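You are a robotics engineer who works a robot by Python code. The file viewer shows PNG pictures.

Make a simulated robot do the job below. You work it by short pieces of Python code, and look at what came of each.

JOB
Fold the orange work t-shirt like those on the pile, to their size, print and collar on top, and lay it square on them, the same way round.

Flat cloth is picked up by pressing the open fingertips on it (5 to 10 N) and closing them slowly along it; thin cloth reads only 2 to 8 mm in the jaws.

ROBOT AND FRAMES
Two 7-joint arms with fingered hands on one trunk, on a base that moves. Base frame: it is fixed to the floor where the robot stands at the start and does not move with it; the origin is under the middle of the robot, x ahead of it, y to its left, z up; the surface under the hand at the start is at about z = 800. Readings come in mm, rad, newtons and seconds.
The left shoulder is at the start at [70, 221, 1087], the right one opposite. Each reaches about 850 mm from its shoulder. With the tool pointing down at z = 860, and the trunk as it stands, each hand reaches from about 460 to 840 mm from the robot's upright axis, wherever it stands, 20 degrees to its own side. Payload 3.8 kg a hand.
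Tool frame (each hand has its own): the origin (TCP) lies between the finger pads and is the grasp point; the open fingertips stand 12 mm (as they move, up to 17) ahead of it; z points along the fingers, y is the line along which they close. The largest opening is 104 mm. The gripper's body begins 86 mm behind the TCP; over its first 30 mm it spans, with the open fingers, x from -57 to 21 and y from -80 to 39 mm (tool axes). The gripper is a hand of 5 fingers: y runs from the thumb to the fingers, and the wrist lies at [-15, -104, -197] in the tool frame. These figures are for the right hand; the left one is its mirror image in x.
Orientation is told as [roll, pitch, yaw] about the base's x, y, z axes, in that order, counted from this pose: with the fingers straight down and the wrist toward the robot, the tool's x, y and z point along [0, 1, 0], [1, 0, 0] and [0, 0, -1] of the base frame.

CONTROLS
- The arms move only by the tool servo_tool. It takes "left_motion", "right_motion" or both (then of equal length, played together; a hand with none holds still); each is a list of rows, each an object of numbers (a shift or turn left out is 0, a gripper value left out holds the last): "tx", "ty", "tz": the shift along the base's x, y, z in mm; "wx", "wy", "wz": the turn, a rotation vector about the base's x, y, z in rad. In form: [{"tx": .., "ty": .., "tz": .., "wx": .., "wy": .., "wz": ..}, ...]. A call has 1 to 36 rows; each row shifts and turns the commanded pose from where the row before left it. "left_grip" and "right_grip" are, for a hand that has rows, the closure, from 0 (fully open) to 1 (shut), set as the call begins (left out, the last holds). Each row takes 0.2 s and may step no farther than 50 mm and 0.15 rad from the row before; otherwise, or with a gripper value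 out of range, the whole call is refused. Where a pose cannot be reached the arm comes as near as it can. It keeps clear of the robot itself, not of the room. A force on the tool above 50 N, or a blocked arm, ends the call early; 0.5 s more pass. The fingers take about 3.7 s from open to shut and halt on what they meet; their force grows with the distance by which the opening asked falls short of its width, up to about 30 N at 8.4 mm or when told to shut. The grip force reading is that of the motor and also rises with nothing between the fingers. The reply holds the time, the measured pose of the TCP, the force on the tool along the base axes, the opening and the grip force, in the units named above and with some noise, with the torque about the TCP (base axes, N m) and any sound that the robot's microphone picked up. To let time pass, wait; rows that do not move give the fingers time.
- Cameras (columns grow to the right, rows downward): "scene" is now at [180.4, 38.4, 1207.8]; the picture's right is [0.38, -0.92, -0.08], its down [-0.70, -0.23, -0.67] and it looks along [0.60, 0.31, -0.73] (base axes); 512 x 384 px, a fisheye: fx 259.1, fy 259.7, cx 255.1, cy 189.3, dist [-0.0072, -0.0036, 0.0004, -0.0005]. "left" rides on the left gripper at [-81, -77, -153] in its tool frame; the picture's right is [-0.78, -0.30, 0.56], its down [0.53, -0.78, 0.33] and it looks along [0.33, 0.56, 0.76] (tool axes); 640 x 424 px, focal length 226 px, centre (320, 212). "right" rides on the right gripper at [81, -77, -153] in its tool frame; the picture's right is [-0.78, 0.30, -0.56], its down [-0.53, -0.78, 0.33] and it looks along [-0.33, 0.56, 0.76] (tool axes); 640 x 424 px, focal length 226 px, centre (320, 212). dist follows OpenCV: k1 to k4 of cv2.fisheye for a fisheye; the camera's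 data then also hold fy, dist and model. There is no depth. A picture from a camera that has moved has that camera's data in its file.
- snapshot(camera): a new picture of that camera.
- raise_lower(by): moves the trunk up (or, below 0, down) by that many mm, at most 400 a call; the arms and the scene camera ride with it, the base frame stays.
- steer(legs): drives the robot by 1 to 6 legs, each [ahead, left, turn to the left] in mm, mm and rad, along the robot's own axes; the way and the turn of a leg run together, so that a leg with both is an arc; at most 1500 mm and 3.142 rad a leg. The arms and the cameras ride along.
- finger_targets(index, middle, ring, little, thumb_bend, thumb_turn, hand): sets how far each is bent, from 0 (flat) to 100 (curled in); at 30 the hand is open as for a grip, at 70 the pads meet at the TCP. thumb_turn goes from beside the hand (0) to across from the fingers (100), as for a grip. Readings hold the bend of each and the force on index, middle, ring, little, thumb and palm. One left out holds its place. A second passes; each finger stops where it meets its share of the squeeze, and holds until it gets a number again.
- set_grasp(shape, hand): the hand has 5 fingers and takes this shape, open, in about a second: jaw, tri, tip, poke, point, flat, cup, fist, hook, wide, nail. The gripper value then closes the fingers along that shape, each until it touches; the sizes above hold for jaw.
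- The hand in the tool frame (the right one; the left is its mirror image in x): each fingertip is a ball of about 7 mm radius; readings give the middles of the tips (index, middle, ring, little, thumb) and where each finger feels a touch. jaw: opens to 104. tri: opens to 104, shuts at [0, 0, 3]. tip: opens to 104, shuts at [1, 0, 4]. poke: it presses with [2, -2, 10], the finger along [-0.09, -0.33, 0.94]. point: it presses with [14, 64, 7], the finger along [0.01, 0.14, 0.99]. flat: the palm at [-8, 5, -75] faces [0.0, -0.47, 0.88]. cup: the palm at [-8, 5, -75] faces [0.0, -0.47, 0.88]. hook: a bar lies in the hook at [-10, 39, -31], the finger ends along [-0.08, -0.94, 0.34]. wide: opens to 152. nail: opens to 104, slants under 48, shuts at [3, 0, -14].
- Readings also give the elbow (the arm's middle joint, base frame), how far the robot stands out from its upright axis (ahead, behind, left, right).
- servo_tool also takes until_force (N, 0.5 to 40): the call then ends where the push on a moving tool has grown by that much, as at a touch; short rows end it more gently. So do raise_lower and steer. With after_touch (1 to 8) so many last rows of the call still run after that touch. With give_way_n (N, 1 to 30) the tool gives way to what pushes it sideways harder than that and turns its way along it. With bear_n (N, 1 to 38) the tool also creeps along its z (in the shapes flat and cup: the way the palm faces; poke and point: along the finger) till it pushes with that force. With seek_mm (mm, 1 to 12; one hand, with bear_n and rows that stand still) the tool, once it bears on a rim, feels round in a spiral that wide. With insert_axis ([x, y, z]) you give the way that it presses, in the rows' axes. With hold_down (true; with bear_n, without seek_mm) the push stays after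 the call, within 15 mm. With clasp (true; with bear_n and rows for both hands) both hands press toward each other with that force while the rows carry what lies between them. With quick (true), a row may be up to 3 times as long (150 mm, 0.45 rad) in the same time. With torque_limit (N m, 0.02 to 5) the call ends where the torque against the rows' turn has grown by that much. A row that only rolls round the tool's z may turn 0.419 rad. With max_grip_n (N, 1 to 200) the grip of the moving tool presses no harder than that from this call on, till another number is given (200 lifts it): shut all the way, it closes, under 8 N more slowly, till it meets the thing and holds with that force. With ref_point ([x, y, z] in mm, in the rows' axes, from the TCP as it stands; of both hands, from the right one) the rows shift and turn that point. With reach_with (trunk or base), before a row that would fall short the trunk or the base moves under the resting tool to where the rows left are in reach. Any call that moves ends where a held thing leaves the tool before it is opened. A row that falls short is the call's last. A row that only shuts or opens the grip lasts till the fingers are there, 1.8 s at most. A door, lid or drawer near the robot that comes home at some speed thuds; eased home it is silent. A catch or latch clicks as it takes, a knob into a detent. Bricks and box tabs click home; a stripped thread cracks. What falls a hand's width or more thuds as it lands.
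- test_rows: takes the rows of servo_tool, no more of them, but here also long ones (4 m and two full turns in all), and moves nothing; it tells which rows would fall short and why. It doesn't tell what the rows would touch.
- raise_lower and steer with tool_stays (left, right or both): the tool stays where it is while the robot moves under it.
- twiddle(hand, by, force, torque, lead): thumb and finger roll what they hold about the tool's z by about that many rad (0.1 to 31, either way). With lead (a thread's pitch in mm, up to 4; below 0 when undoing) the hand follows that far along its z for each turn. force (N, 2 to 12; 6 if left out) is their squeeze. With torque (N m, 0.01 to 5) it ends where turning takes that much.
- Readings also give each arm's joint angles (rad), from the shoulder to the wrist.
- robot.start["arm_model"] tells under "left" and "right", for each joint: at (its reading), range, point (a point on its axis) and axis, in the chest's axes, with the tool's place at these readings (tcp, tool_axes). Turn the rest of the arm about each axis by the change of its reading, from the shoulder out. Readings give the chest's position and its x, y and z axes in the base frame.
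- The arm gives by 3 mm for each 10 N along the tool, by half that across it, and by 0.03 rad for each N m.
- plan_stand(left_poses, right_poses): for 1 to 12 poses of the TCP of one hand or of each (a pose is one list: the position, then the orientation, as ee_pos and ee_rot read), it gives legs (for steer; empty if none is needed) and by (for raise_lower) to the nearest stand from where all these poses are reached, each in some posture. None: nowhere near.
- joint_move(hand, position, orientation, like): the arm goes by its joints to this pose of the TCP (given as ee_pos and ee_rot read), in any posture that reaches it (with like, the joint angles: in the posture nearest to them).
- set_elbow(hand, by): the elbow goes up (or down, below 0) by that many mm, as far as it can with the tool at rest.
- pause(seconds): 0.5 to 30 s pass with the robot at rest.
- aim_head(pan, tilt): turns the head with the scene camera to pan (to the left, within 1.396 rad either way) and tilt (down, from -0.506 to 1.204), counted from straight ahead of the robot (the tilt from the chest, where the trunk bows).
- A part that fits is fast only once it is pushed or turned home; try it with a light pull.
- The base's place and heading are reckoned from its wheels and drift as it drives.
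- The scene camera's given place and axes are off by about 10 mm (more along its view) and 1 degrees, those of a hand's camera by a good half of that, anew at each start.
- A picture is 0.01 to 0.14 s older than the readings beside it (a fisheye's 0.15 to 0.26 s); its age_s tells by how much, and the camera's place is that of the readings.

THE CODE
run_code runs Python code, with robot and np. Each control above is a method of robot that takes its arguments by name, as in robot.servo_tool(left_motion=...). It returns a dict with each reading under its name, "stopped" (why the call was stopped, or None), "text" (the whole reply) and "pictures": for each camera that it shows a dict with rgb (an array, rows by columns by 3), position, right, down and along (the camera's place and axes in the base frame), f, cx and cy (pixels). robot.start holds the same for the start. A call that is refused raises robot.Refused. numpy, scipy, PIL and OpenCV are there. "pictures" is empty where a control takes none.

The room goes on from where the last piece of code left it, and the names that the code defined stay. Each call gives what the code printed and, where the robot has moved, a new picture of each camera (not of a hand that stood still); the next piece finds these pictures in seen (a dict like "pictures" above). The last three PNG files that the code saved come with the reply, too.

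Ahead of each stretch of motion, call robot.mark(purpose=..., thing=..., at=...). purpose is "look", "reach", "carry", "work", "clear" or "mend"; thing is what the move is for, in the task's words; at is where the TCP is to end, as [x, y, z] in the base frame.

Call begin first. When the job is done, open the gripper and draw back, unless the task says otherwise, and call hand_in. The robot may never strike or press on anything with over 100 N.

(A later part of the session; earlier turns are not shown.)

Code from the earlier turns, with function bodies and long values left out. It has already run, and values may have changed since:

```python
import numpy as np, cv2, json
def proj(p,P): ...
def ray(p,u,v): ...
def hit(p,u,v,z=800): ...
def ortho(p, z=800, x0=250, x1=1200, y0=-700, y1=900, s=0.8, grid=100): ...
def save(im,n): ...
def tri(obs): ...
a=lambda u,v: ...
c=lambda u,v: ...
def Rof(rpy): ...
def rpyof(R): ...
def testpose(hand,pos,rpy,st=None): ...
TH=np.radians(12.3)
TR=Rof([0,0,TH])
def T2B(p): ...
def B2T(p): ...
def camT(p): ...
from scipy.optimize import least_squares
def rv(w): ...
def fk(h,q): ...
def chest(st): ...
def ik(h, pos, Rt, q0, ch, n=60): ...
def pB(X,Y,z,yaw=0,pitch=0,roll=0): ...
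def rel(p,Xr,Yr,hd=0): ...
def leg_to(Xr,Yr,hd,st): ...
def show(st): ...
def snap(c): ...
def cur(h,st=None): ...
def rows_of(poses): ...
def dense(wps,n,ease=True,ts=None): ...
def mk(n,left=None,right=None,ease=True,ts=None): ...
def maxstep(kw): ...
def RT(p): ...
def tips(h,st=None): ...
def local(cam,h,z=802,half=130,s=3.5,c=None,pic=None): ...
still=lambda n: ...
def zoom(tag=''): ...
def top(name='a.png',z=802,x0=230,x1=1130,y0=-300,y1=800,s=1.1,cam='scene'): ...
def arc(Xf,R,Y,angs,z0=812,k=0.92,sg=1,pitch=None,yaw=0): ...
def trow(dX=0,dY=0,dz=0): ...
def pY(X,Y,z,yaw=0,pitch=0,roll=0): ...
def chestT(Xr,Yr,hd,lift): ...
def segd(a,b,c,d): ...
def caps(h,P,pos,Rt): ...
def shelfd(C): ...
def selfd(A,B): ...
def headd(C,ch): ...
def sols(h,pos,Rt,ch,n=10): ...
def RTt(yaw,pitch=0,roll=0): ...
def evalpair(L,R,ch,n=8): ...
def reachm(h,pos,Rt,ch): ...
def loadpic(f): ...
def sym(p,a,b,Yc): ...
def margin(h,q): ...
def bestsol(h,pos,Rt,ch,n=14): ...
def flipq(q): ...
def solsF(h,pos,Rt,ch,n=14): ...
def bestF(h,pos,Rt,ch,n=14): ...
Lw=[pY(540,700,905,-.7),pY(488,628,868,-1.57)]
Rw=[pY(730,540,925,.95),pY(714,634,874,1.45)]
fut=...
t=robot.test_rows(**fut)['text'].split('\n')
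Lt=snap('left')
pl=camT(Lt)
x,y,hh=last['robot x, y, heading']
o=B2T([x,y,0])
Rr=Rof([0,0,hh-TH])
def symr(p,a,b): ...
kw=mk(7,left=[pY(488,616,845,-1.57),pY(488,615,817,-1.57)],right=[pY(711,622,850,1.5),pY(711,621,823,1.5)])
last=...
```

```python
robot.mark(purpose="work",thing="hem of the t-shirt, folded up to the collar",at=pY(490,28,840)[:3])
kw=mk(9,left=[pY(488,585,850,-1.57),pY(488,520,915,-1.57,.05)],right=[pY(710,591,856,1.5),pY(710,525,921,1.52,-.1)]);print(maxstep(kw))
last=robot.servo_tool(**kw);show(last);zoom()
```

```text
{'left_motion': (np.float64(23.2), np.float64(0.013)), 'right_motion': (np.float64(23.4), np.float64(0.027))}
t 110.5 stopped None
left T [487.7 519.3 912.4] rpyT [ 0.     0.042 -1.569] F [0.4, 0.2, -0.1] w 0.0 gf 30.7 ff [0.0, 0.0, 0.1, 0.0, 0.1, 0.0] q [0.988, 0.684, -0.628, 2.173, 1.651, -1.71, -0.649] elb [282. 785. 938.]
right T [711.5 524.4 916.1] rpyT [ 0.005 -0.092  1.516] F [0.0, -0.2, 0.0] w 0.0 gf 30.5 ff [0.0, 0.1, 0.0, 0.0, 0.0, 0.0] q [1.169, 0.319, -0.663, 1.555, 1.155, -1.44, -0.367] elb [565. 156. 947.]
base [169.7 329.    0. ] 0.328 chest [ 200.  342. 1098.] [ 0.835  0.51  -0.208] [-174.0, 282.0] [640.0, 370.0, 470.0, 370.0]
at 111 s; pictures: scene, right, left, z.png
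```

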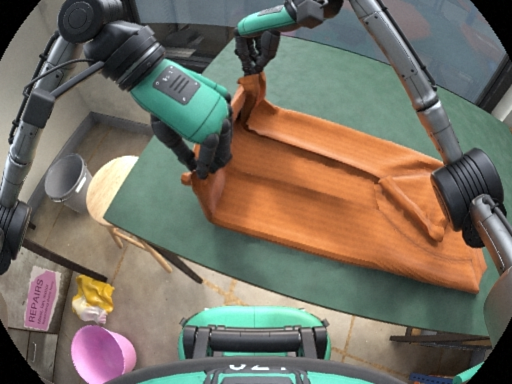

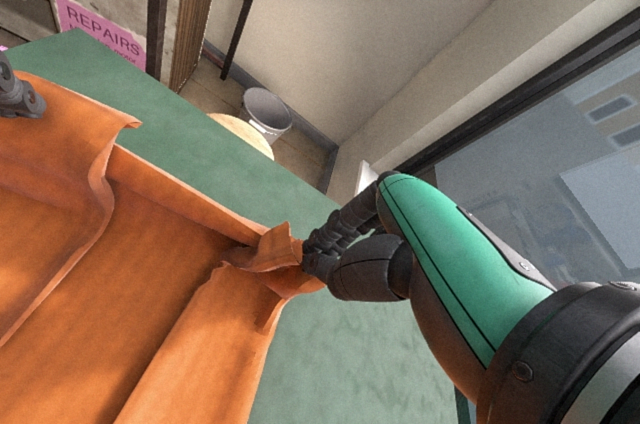

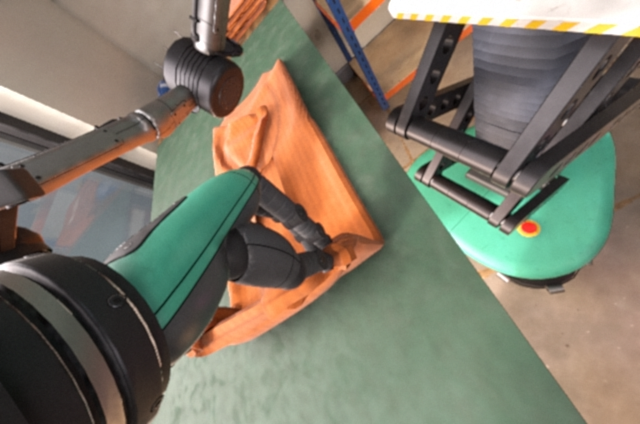

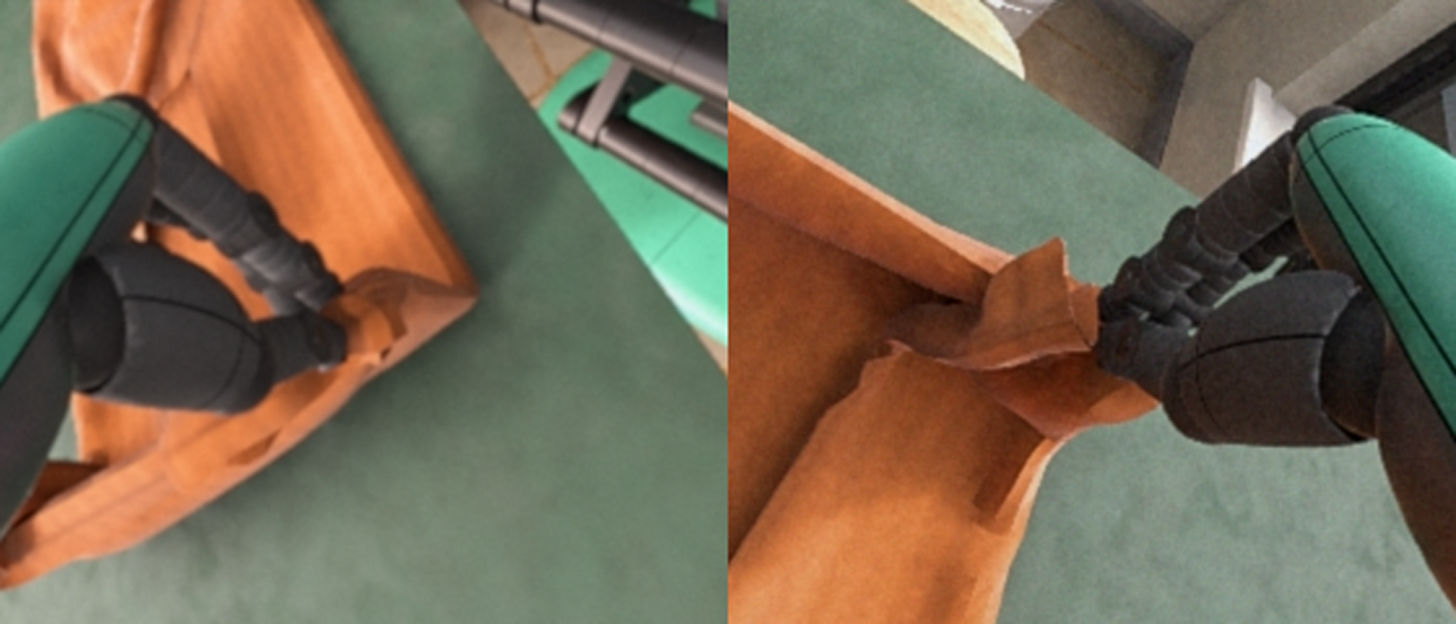

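```python
kw=mk(10,left=[pY(488,455,1005,-1.57,.08),pY(488,392,1078,-1.57,.1)],right=[pY(712,460,1010,1.55,-.2),pY(713,397,1083,1.57,-.3)]);print(maxstep(kw))
t=robot.test_rows(**kw)['text'].split('\n');print(t[0])
if t[0].startswith('every'):
    last=robot.servo_tool(**kw);show(last)
    hd=last['robot x, y, heading'][2]-TH
    d=Rof([0,0,hd]).T@np.array([-2,-155,0])
    last=robot.steer(legs=[[float(d[0]),float(d[1]),0]]);show(last);zoom();top(z=806)
```

```text
{'left_motion': (np.float64(25.8), np.float64(0.009)), 'right_motion': (np.float64(25.9), np.float64(0.027))}
every row is in reach
t 113.0 stopped None
left T [ 488.4  391.8 1077.4] rpyT [ 0.002  0.1   -1.568] F [0.6, 0.2, -0.4] w 0.0 gf 29.7 ff [0.0, 0.0, 0.0, 0.0, 0.0, 0.1] q [1.628, 0.257, -0.819, 1.943, 1.819, -1.751, -0.171] elb [ 419.  708. 1066.]
right T [ 713.2  396.5 1082.1] rpyT [-0.009 -0.302  1.574] F [0.2, 0.0, -0.9] w 0.0 gf 29.4 ff [0.1, 0.0, 0.0, 0.0, 0.0, 0.0] q [1.257, 0.534, -0.3, 1.707, 1.518, -1.658, -0.386] elb [579.  90. 986.]
base [169.7 329.    0. ] 0.328 chest [ 201.  342. 1098.] [ 0.835  0.51  -0.208] [-174.0, 282.0] [590.0, 370.0, 340.0, 440.0]
t 115.4 stopped None
left T [ 486.2  237.4 1077.1] rpyT [-1.000e-03  1.050e-01 -1.568e+00] F [0.5, 0.4, -0.1] w 0.0 gf 30.3 ff [0.0, 0.0, 0.1, 0.0, 0.0, 0.0] q [1.63, 0.255, -0.82, 1.941, 1.82, -1.754, -0.169] elb [ 417.  553. 1067.]
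right T [ 711.9  241.5 1082.6] rpyT [-0.005 -0.302  1.572] F [0.1, 0.2, -0.6] w 0.0 gf 30.3 ff [0.1, 0.1, 0.0, 0.0, 0.0, 0.0] q [1.258, 0.532, -0.3, 1.703, 1.52, -1.66, -0.386] elb [577. -66. 987.]
base [168.9 177.3   0. ] 0.334 chest [ 199.  187. 1098.] [ 0.834  0.51  -0.208] [-174.0, 283.0] [590.0, 390.0, 350.0, 440.0]
at 116 s; pictures: scene, right, left, z.png, a.png
```

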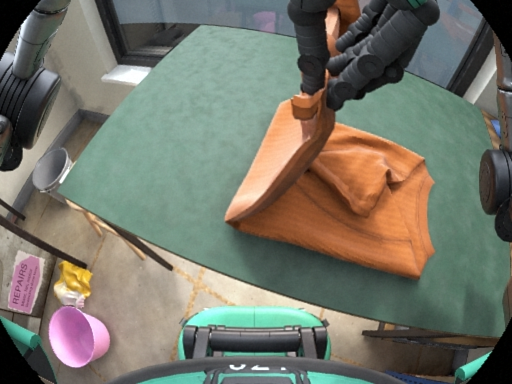

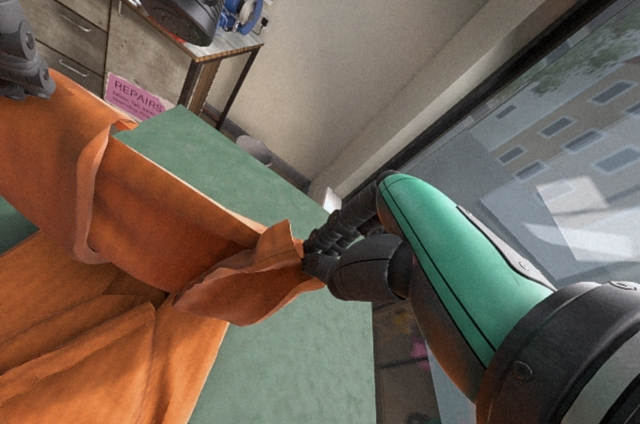

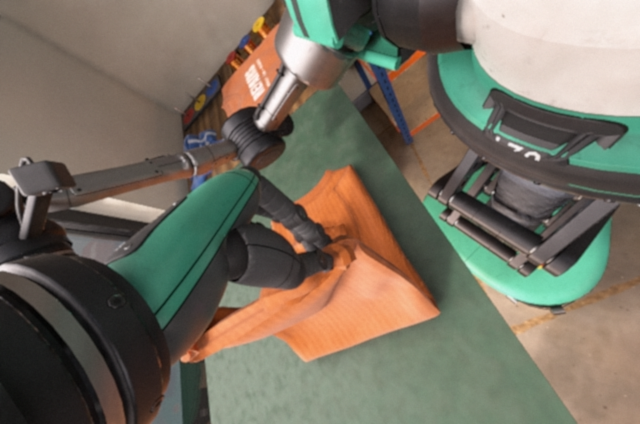

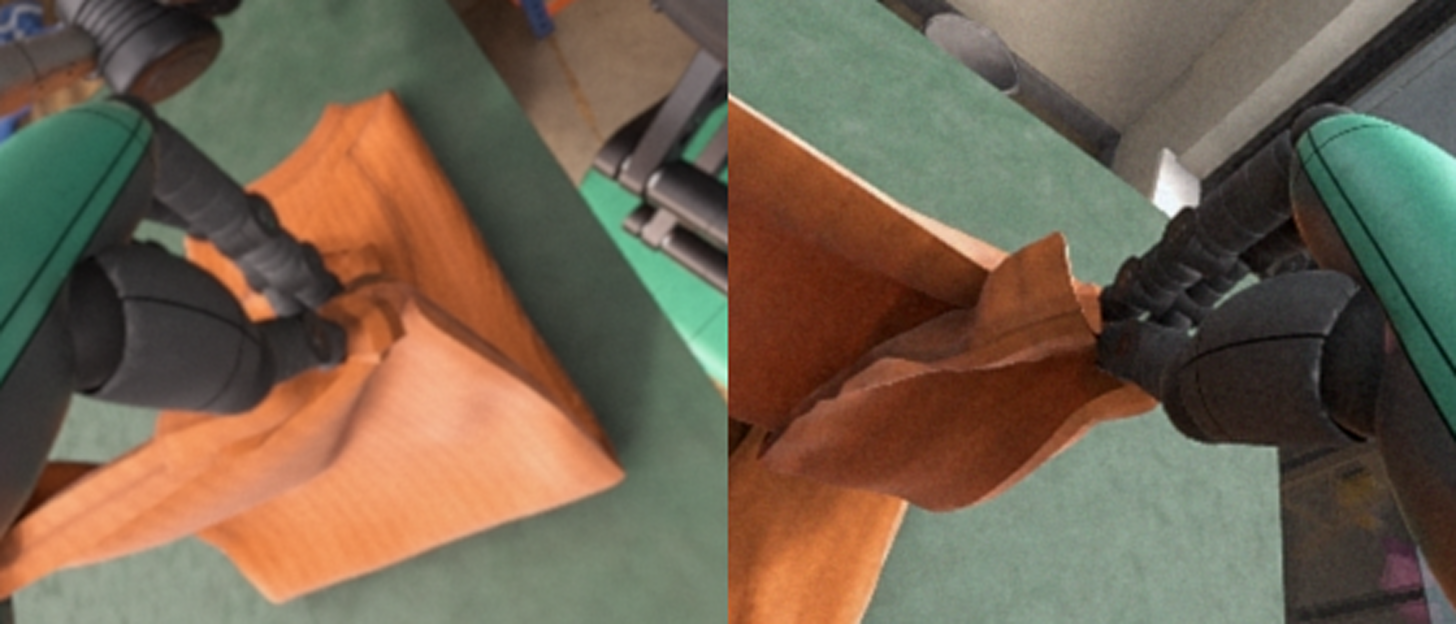

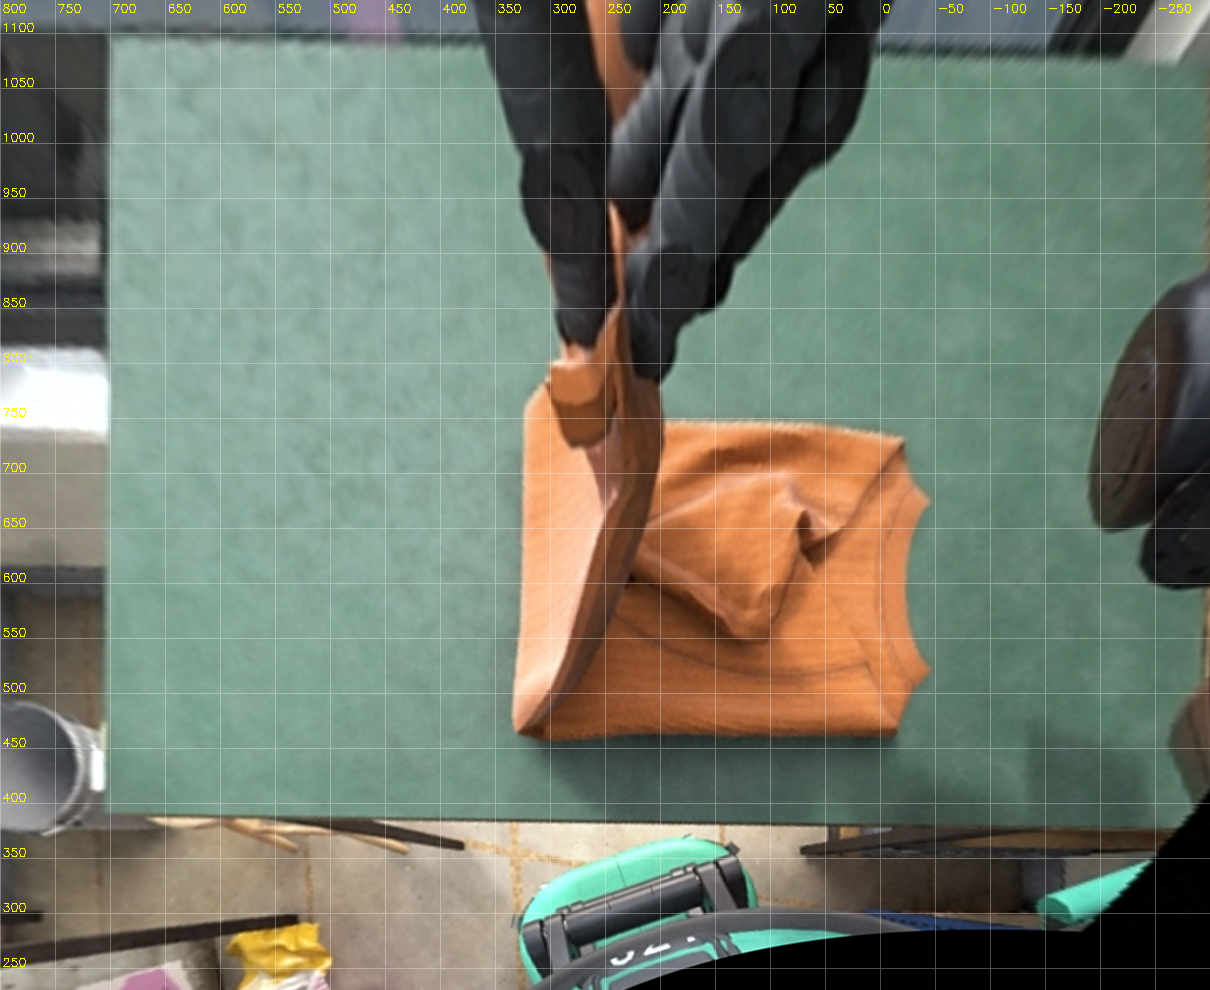

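```python
for pl_ in (.7,.55,.4):
    Lw=[pY(486,165,998,-1.57,.25),pY(486,88,912,-1.57,pl_*.75),pY(486,30,845,-1.57,pl_)]
    Rw=[pY(711,165,1003,1.57,-.42),pY(710,86,917,1.57,-.58),pY(709,27,850,1.57,-.7)]
    kw=mk(16,left=Lw,right=Rw);print(pl_,maxstep(kw))
    t=robot.test_rows(**kw)['text'].split('\n');print(t[0])
    if t[0].startswith('every'): break
for h,w in (('left',Lw),('right',Rw)):
    q=last[h+'_joint angles']
    for p in dense([cur(h)]+w,14)[1:]: q,ep,er,P=ik(h,p[:3],RT(p),q,chest(last))
    print(h,q.round(2),round(ep),[B2T(x).round() for x in P[[3,5]]])
```

```text
0.7 {'left_motion': (np.float64(27.6), np.float64(0.063)), 'right_motion': (np.float64(27.9), np.float64(0.037))}
left hand would fall short: row 13, 14, 15, 16 (row 13: joint 2 at its end (1 is at the shoulder); short by 8.0 mm and 0.017 rad; no clear posture reaches the last pose from here; it does with the base -71.0 mm ahead and -71.0 to the left; it does with the tool turned by [-0.262, -0.052, 0.0] rad about the base axes; with reach_with the robot looks for a place from which the rows are in reach)
0.55 {'left_motion': (np.float64(27.6), np.float64(0.037)), 'right_motion': (np.float64(27.9), np.float64(0.037))}
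left hand would fall short: row 15, 16 (row 15: joint 2 at its end (1 is at the shoulder); short by 6.0 mm and 0.017 rad; no clear posture reaches the last pose from here; it does with the base -71.0 mm ahead and -71.0 to the left; it does with the tool turned by [-0.14, -0.192, -0.105] rad about the base axes; with reach_with the robot looks for a place from which the rows are in reach)
0.4 {'left_motion': (np.float64(27.6), np.float64(0.03)), 'right_motion': (np.float64(27.9), np.float64(0.037))}
every row is in reach
left [ 1.53 -0.35 -1.49  1.51  1.34 -1.47 -0.08] 0 [array([ 447.,  372., 1026.]), array([ 501.,   50., 1067.])]
right [ 0.27  0.59  0.43  1.6   1.89 -1.66 -1.27] 0 [array([ 404., -158.,  856.]), array([ 724., -180.,  934.])]
at 116 s; pictures: scene
```

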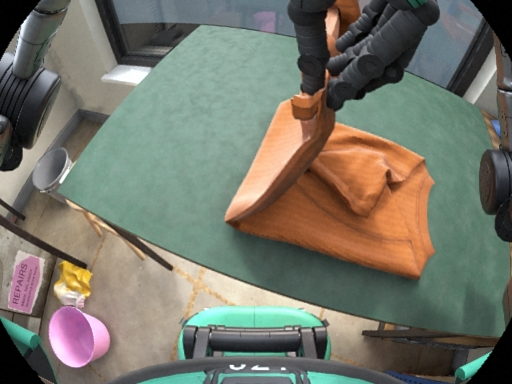

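```python
def Tp(p): return B2T(p[:3]),TR.T@RT(p)
def sim(q,segs,verbose=True):
    # segs: list of (stand0,stand1,Lposes,Rposes); q dict of joint angles
    q={h:np.array(v,float) for h,v in q.items()}
    for s0,s1,Ls,Rs in segs:
        n=len(Ls);worst=dict(mg=9,err=0,shelf=1e9,self=1e9,head=1e9,elz=1e9)
        for i in range(n):
            s=np.array(s0)+(np.array(s1)-np.array(s0))*i/max(n-1,1);ch=chestT(*s);C={};E={}
            for h,p in (('left',Ls[i]),('right',Rs[i])):
                pos,Rt=Tp(p);q[h],ep,er,P=ik(h,pos,Rt,q[h],ch);C[h]=caps(h,P,pos,Rt);E[h]=P[3]
                worst['mg']=min(worst['mg'],margin(h,q[h]));worst['err']=max(worst['err'],ep+300*er);worst['head']=min(worst['head'],headd(C[h],ch))
                if P[3][0]>320: worst['elz']=min(worst['elz'],P[3][2])
            worst['shelf']=min(worst['shelf'],shelfd(C['right']));worst['self']=min(worst['self'],selfd(C['left'],C['right']))
        if verbose: print({k:round(float(v),2) for k,v in worst.items()},'\n   L',q['left'].round(2),E['left'].round(),' R',q['right'].round(2),E['right'].round())
    return q
def qnow(): return {h:last[h+'_joint angles'] for h in ('left','right')}
Lm,Rm=pY(486,165,998,-1.57,.25),pY(711,165,1003,1.57,-.42)
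Lw=[pY(486,88,912,-1.57,.52),pY(486,30,845,-1.57,.7)];Rw=[pY(710,86,917,1.57,-.58),pY(709,27,850,1.57,-.7)]
sA=(169,177,.334,0);sB=(169,177,.334,140);sC=(140,-30,.5,140)
qq=sim(qnow(),[(sA,sB,[cur('left')]*8,[cur('right')]*8),(sB,sB,dense([cur('left'),Lm],8),dense([cur('right'),Rm],8)),(sB,sC,[Lm]*12,[Rm]*12),(sC,sC,dense([Lm]+Lw,12),dense([Rm]+Rw,12))])
print()
qq=sim(qnow(),[(sA,sB,[cur('left')]*8,[cur('right')]*8),(sB,sB,dense([cur('left'),Lm]+Lw,18),dense([cur('right'),Rm]+Rw,18))])
```

```text
{'mg': 0.25, 'err': 0.04, 'shelf': 347.51, 'self': 106.97, 'head': 9.3, 'elz': 987.3} 
   L [ 1.22  0.41 -1.04  1.98  1.59 -1.55 -0.43] [ 337.  569. 1143.]  R [ 0.83  0.54 -0.36  1.61  1.44 -1.44 -0.68] [ 500.  -91. 1076.]
{'mg': 0.46, 'err': 0.41, 'shelf': 272.23, 'self': 106.97, 'head': 116.53, 'elz': 1037.6} 
   L [ 1.21  0.18 -1.28  1.86  1.35 -1.49 -0.33] [ 369.  506. 1129.]  R [ 0.5   0.64 -0.15  1.62  1.61 -1.36 -0.98] [ 442. -143. 1038.]
{'mg': 0.43, 'err': 0.42, 'shelf': 176.27, 'self': 108.03, 'head': 147.05, 'elz': 1035.74} 
   L [ 1.22  0.46 -1.17  1.74  1.54 -1.58 -0.87] [ 231.  391. 1141.]  R [ 0.73  0.43 -0.35  1.42  1.34 -1.17 -0.81] [ 489. -218. 1045.]
{'mg': 0.3, 'err': 0.35, 'shelf': 148.62, 'self': 104.19, 'head': 215.05, 'elz': 992.47} 
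   L [ 1.15 -0.1  -1.63  1.38  1.07 -1.53 -0.55] [ 308.  246. 1105.]  R [ 0.32  0.45 -0.01  1.18  1.8  -1.22 -1.59] [ 414. -276.  992.]

{'mg': 0.25, 'err': 0.04, 'shelf': 347.51, 'self': 106.97, 'head': 9.3, 'elz': 987.3} 
   L [ 1.22  0.41 -1.04  1.98  1.59 -1.55 -0.43] [ 337.  569. 1143.]  R [ 0.83  0.54 -0.36  1.61  1.44 -1.44 -0.68] [ 500.  -91. 1076.]
{'mg': 0.08, 'err': 158.26, 'shelf': 236.35, 'self': 32.68, 'head': 116.53, 'elz': 1013.66} 
   L [ 1.18 -0.32 -1.8   1.22  1.24 -1.5  -0.11] [ 348.  346. 1060.]  R [ 0.32  0.6   0.08  1.    1.91 -1.57 -1.75] [ 406. -152. 1016.]
at 116 s; pictures: none, as the robot has not moved
```

```python
last=robot.servo_tool(**mk(7,left=[Lm],right=[Rm]));show(last)
last=robot.raise_lower(by=140,tool_stays='both');show(last)
last=robot.steer(legs=[leg_to(140,-30,.5,last)],tool_stays='both');show(last);top(z=806)
```

```text
t 118.1 stopped None
left T [486.4 164.4 997.8] rpyT [ 0.     0.253 -1.571] F [0.5, 0.5, -0.1] w 0.0 gf 30.1 ff [0.0, 0.1, 0.0, 0.0, 0.1, 0.0] q [1.73, 0.12, -1.161, 1.904, 1.702, -1.578, -0.105] elb [ 438.  512. 1086.]
right T [ 711.   164.6 1002.9] rpyT [-0.004 -0.424  1.571] F [0.5, 0.1, -0.6] w 0.0 gf 29.8 ff [0.0, 0.0, 0.0, 0.1, 0.0, 0.0] q [0.813, 0.674, -0.012, 1.855, 1.653, -1.571, -0.611] elb [ 513. -130.  918.]
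base [168.9 177.3   0. ] 0.334 chest [ 199.  187. 1097.] [ 0.834  0.51  -0.209] [-174.0, 283.0] [560.0, 390.0, 350.0, 470.0]
t 121.0 stopped None
left T [486.2 164.4 997. ] rpyT [-1.000e-03  2.510e-01 -1.571e+00] F [0.5, 0.3, 0.1] w 0.0 gf 30.3 ff [0.0, 0.0, 0.0, 0.0, 0.0, 0.1] q [1.398, 0.218, -1.447, 1.859, 1.492, -1.325, -0.298] elb [ 379.  520. 1177.]
right T [ 711.4  164.5 1001.7] rpyT [ 0.    -0.419  1.571] F [0.4, 0.2, -0.7] w 0.0 gf 30.0 ff [0.0, 0.0, 0.0, 0.0, 0.0, 0.0] q [0.482, 0.578, -0.091, 1.627, 1.546, -1.421, -0.981] elb [ 440. -130. 1028.]
base [168.9 177.3   0. ] 0.334 chest [ 157.  172. 1241.] [ 0.852  0.521 -0.056] [-314.0, 143.0] [560.0, 390.0, 350.0, 450.0]
t 125.9 stopped None
left T [489.4 161.2 997.9] rpyT [-0.004  0.245 -1.582] F [0.3, 0.6, 0.1] w 0.0 gf 30.2 ff [0.0, 0.0, 0.0, 0.1, 0.1, 0.1] q [1.382, 0.51, -1.36, 1.74, 1.682, -1.436, -0.874] elb [ 239.  405. 1181.]
right T [ 714.6  158.7 1002.6] rpyT [ 0.    -0.42   1.558] F [0.8, 0.5, -0.8] w 0.0 gf 30.0 ff [0.0, 0.0, 0.0, 0.1, 0.1, 0.1] q [0.705, 0.375, -0.29, 1.426, 1.286, -1.21, -0.827] elb [ 482. -212. 1038.]
base [145.6 -26.8   0. ] 0.484 chest [ 130.  -36. 1242.] [ 0.762  0.645 -0.056] [-313.0, 144.0] [650.0, 390.0, 410.0, 390.0]
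at 126 s; pictures: scene, right, left, a.png
```

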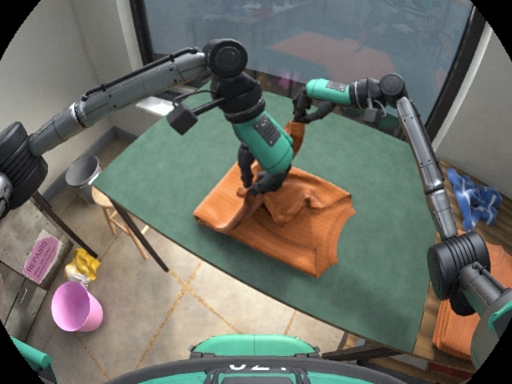

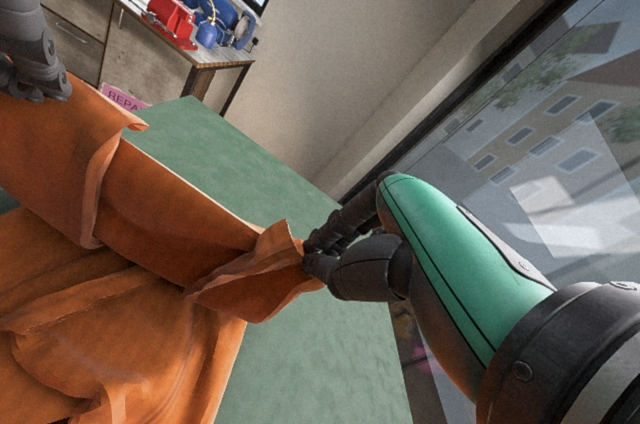

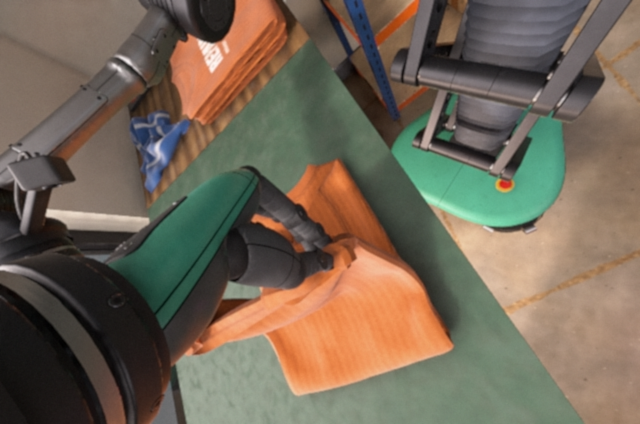

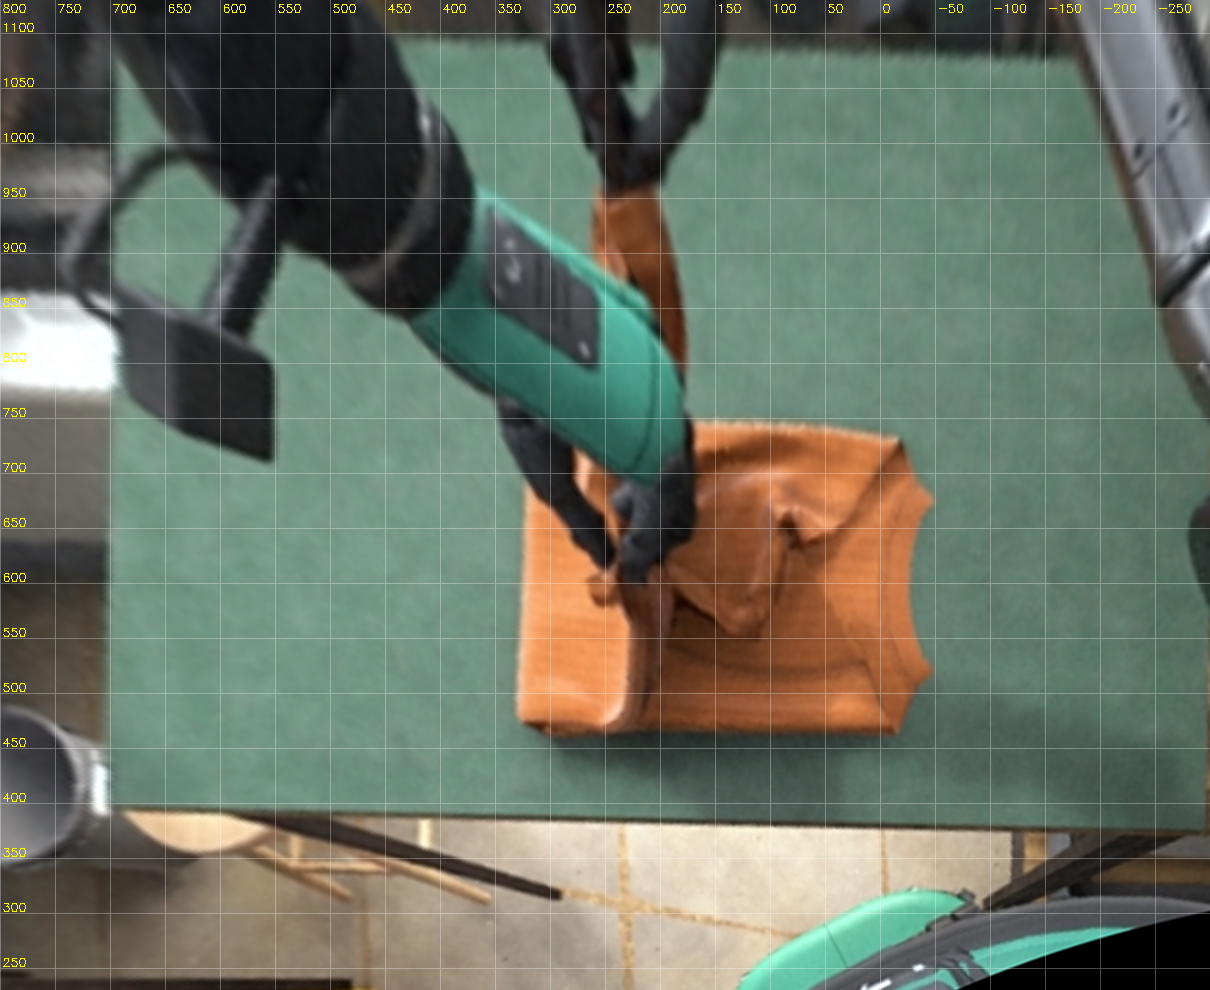

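```python
Lw=[pY(487,88,914,-1.57,.52),pY(485,30,846,-1.57,.7)];Rw=[pY(711,86,919,1.57,-.58),pY(707,27,851,1.57,-.7)]
kw=mk(11,left=Lw,right=Rw);print(maxstep(kw))
t=robot.test_rows(**kw)['text'].split('\n');print(t[0])
if t[0].startswith('every'):
    last=robot.servo_tool(**kw);show(last);zoom();top(z=812,x0=350,x1=850,y0=-150,y1=450,s=2)
```

```text
{'left_motion': (np.float64(22.9), np.float64(0.06)), 'right_motion': (np.float64(22.9), np.float64(0.035))}
every row is in reach
t 132.5 stopped None
left T [484.1  29.7 846.1] rpyT [ 0.002  0.702 -1.568] F [0.4, 1.7, 0.7] w 0.0 gf 30.5 ff [0.1, 0.0, 0.1, 0.0, 0.0, 0.0] q [1.218, -0.089, -1.696, 1.414, 1.15, -1.478, -0.496] elb [ 320.  253. 1122.]
right T [706.3  26.7 851.2] rpyT [ 0.    -0.696  1.565] F [1.2, 1.2, -0.8] w 0.0 gf 30.3 ff [0.0, 0.0, 0.1, 0.0, 0.0, 0.0] q [0.312, 0.396, 0.044, 1.199, 1.724, -1.251, -1.573] elb [ 407. -268.  987.]
base [145.6 -26.7   0. ] 0.484 chest [ 130.  -36. 1242.] [ 0.762  0.645 -0.056] [-313.0, 144.0] [570.0, 390.0, 340.0, 460.0]
at 134 s; pictures: scene, right, left, z.png, a.png
```

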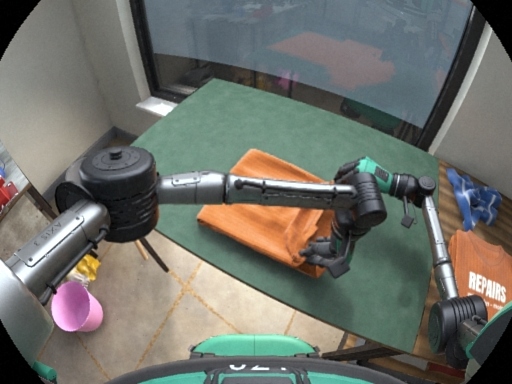

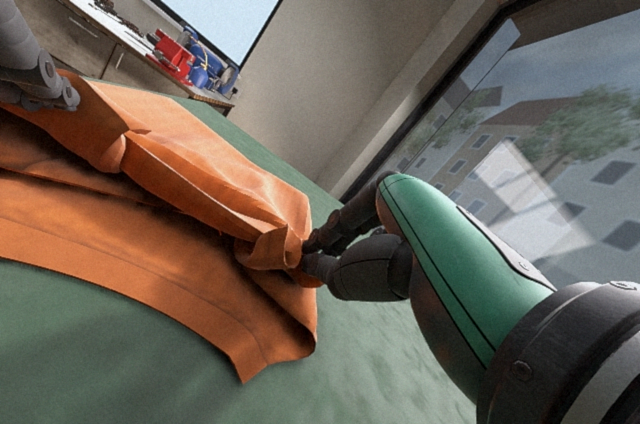

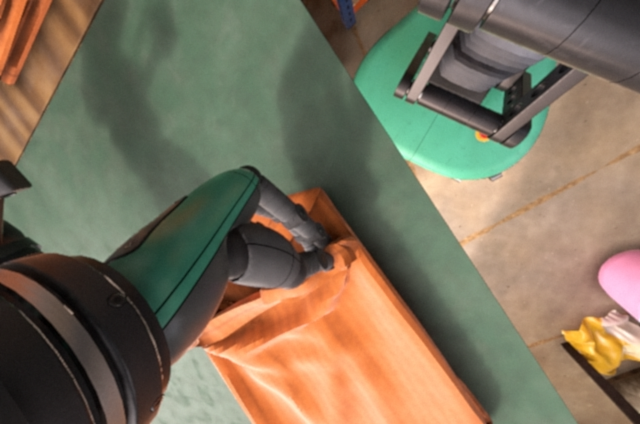

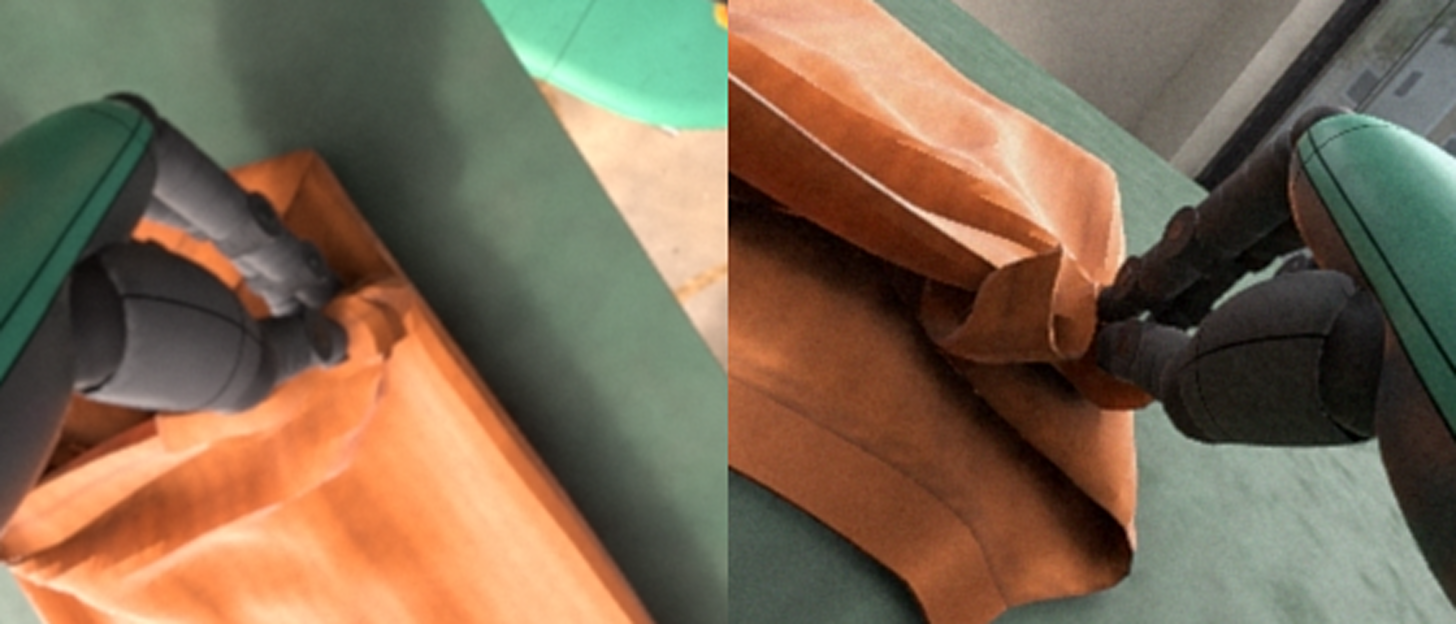

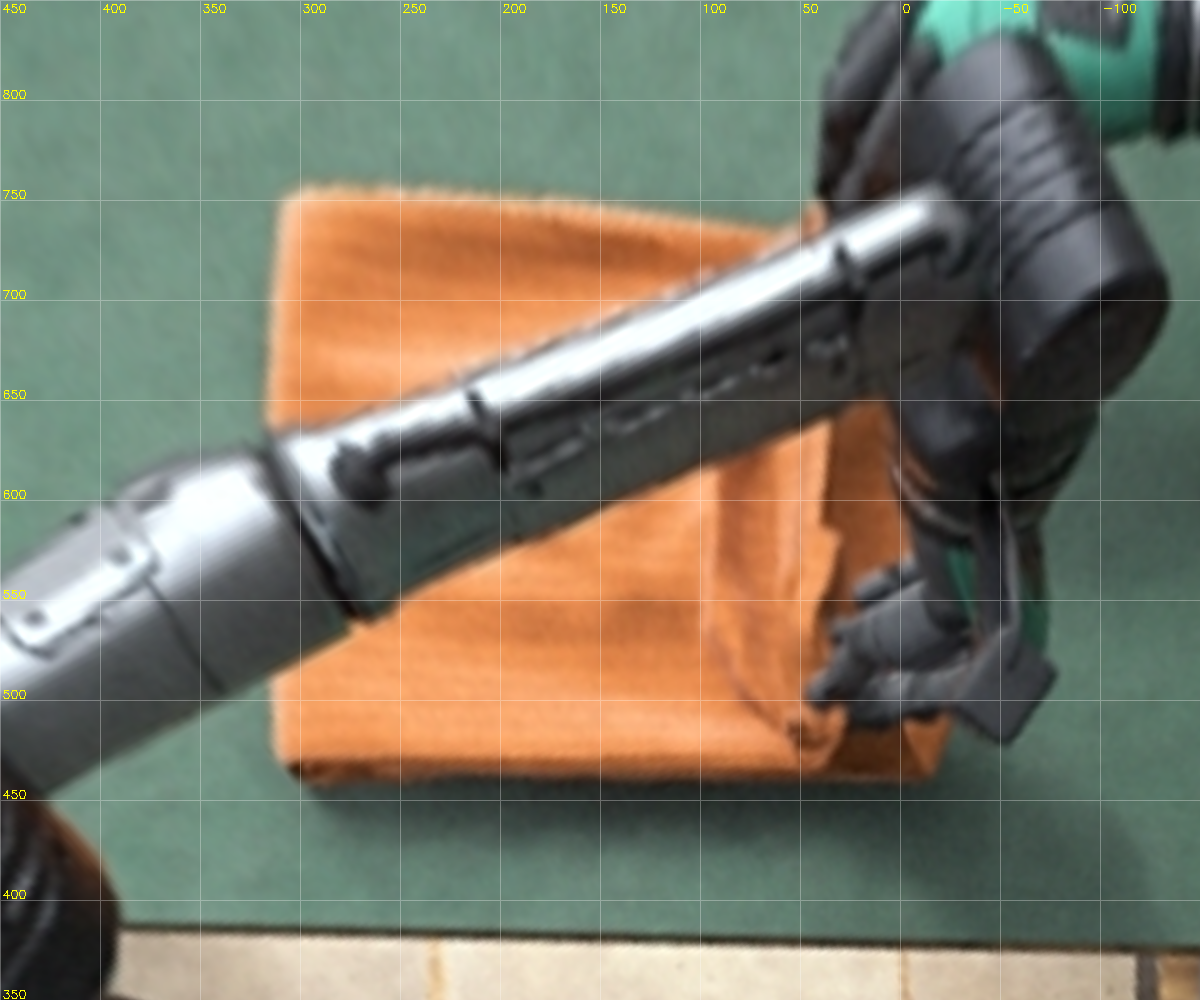

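```python
robot.mark(purpose="clear",thing="hem of the t-shirt",at=pY(490,-40,890)[:3])
last=robot.servo_tool(left_motion=still(7),right_motion=still(7),left_grip=.62,right_grip=.62);show(last);zoom('0')
Lw=[pY(484,-5,848,-1.57,.55),pY(484,-20,860,-1.57,.3)];Rw=[pY(706,-8,853,1.57,-.65),pY(706,-30,865,1.57,-.45)]
kw=mk(7,left=Lw,right=Rw);print(maxstep(kw))
t=robot.test_rows(**kw)['text'].split('\n');print(t[0])
if t[0].startswith('every'):
    last=robot.servo_tool(**kw);show(last);zoom();top(z=812,x0=350,x1=850,y0=-150,y1=450,s=2)
```

```text
t 135.9 stopped None
left T [484.3  29.8 846.3] rpyT [ 0.002  0.702 -1.568] F [0.5, 1.4, 0.8] w 39.6 gf 0.0 ff [0.0, 0.1, 0.0, 0.0, 0.0, 0.1] q [1.218, -0.087, -1.696, 1.415, 1.15, -1.478, -0.496] elb [ 320.  253. 1122.]
right T [706.7  26.8 850.8] rpyT [ 0.005 -0.703  1.564] F [1.3, 1.2, -0.9] w 39.9 gf 0.1 ff [0.0, 0.1, 0.0, 0.0, 0.0, 0.0] q [0.316, 0.393, 0.047, 1.189, 1.73, -1.255, -1.578] elb [ 408. -267.  988.]
base [145.6 -26.7   0. ] 0.484 chest [ 130.  -36. 1242.] [ 0.762  0.645 -0.056] [-313.0, 144.0] [580.0, 390.0, 340.0, 460.0]
{'left_motion': (np.float64(11.2), np.float64(0.083)), 'right_motion': (np.float64(10.9), np.float64(0.067))}
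every row is in reach
t 139.2 stopped None
left T [484.9 -20.  860.2] rpyT [-0.     0.299 -1.571] F [0.3, 0.5, 0.2] w 39.6 gf 0.1 ff [0.1, 0.1, 0.0, 0.0, 0.0, 0.0] q [1.094, 0.035, -1.511, 1.513, 1.237, -1.29, -0.625] elb [ 294.  279. 1093.]
right T [706.8 -30.5 865.6] rpyT [-0.003 -0.45   1.57 ] F [0.5, 0.3, -0.7] w 39.9 gf 0.0 ff [0.1, 0.1, 0.0, 0.0, 0.1, 0.1] q [0.246, 0.565, 0.026, 1.4, 1.599, -1.265, -1.342] elb [ 409. -316. 1004.]
base [145.6 -26.7   0. ] 0.484 chest [ 130.  -36. 1242.] [ 0.762  0.645 -0.056] [-313.0, 144.0] [560.0, 390.0, 340.0, 490.0]
at 139 s; pictures: scene, right, left, z0.png, z.png, a.png
```

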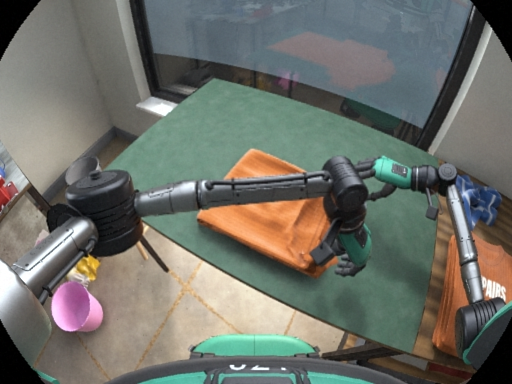

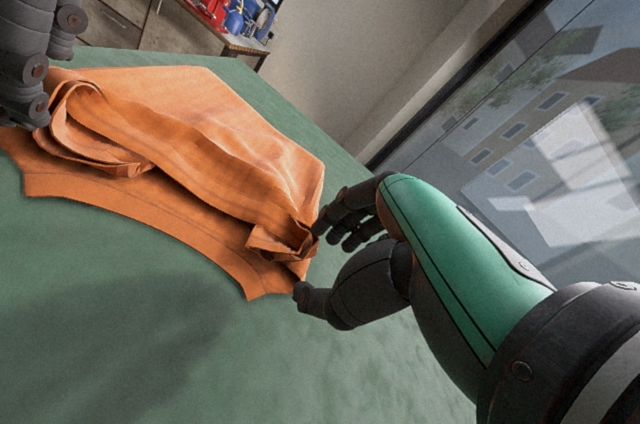

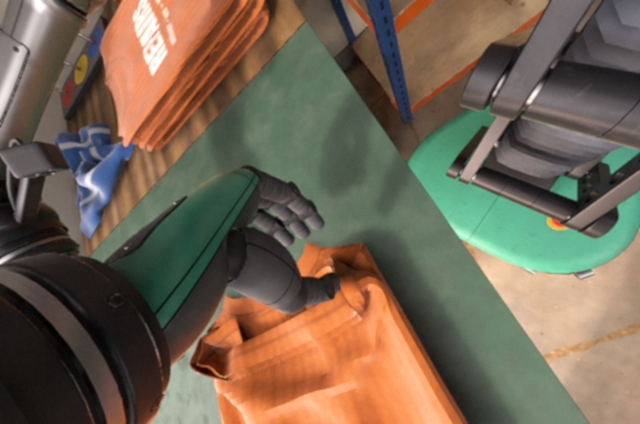

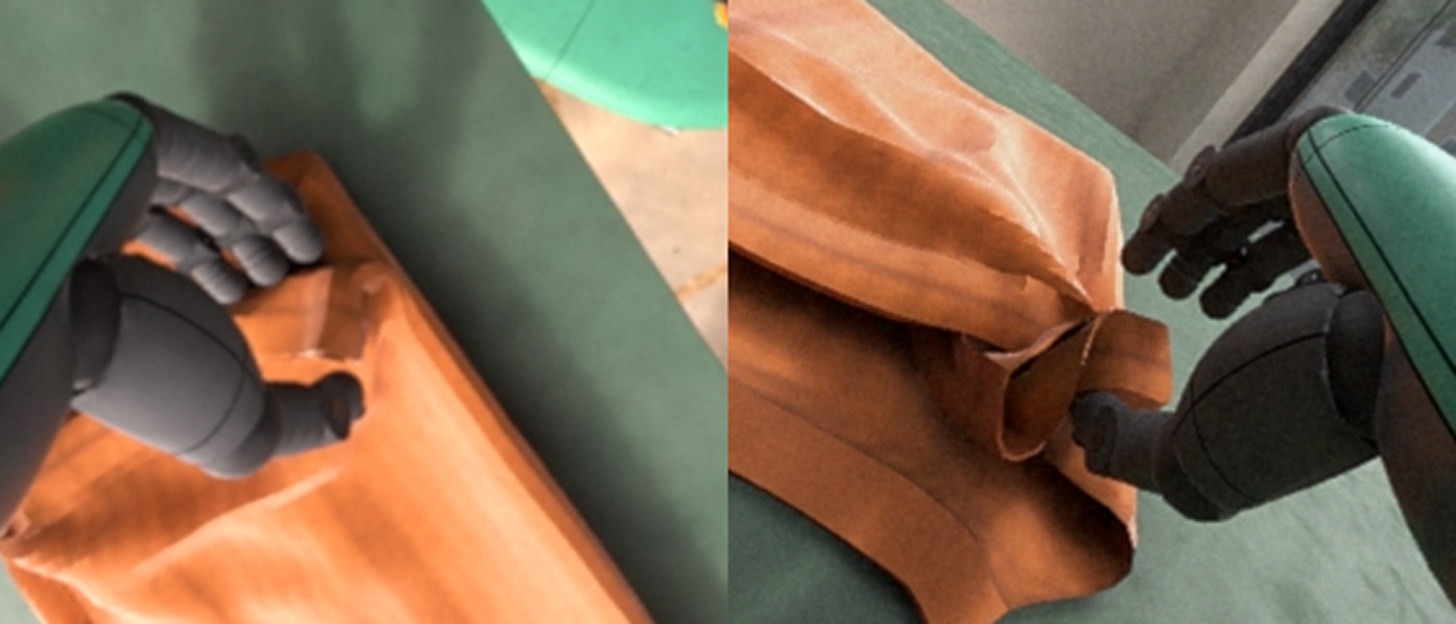

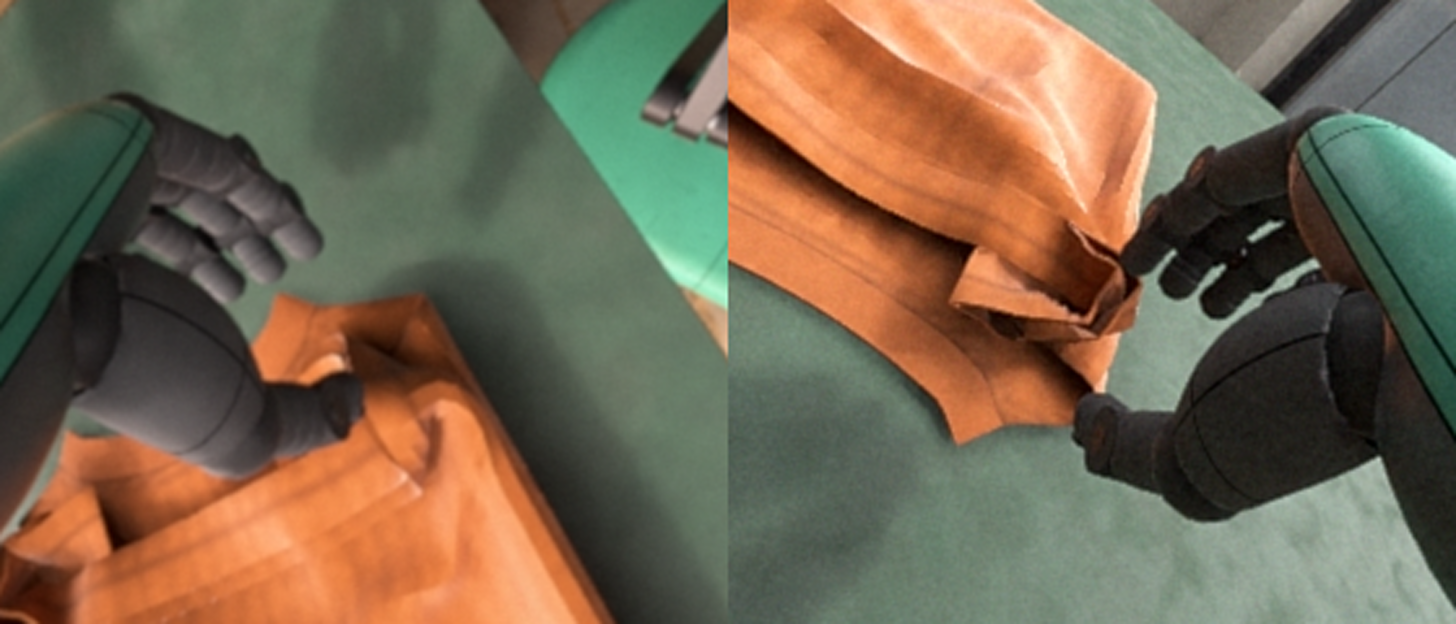

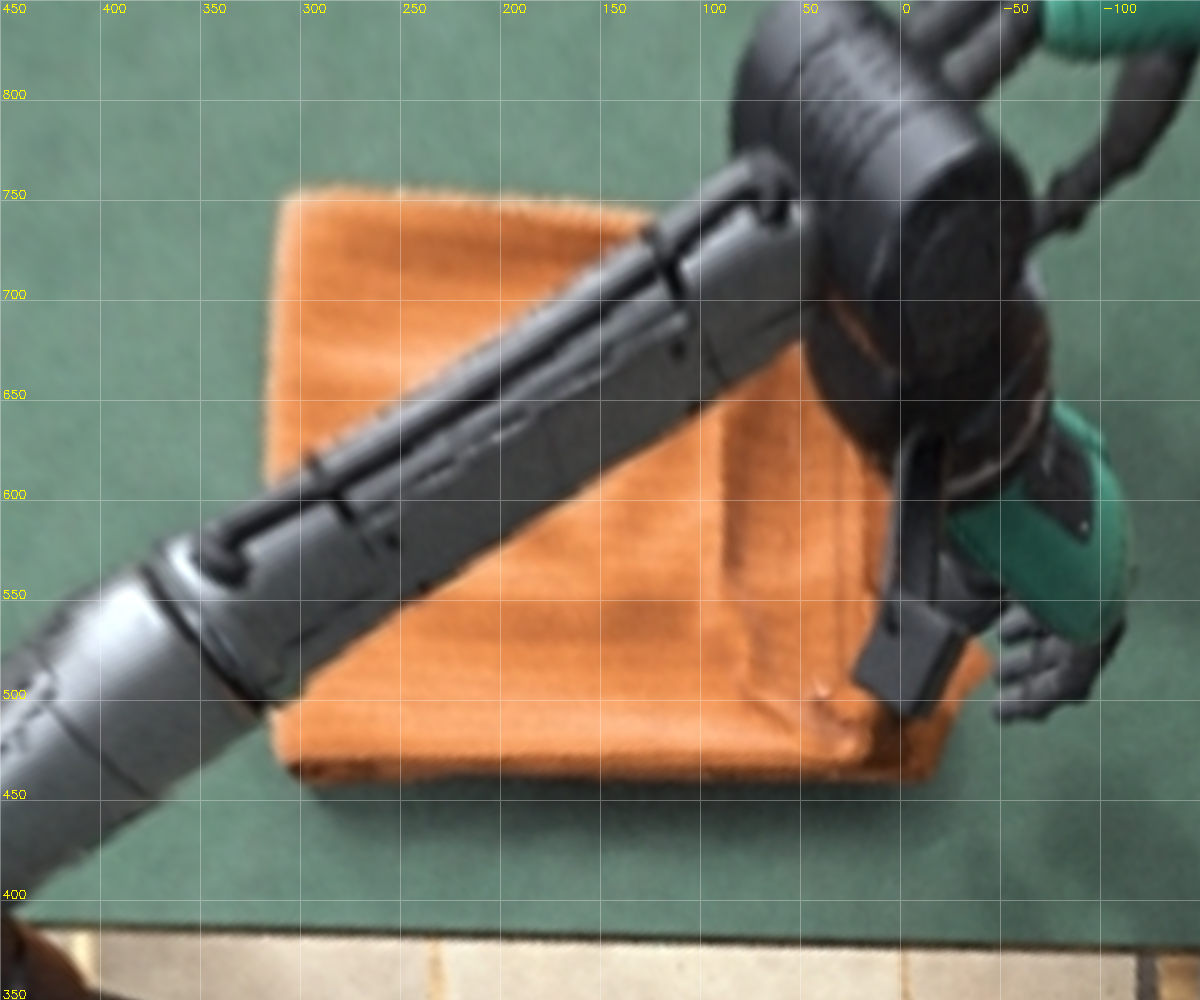

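```python
Lc=snap('left');Rc=snap('right')
save(cv2.resize(Rc['rgb'][50:330,0:350],None,fx=3.7,fy=3.7,interpolation=cv2.INTER_CUBIC),'a.png')
save(cv2.resize(Lc['rgb'][220:424,170:470],None,fx=4.3,fy=4.3,interpolation=cv2.INTER_CUBIC),'b.png')
save(ortho(camT(Lc),z=825,x0=430,x1=770,y0=-80,y1=220,s=3.2,grid=20),'c.png')
print(B2T(Lc['position']).round(),B2T(Rc['position']).round())
```

```text
[ 403.    8. 1029.] [ 625. -165.  969.]
at 139 s; pictures: a.png, b.png, c.png
```

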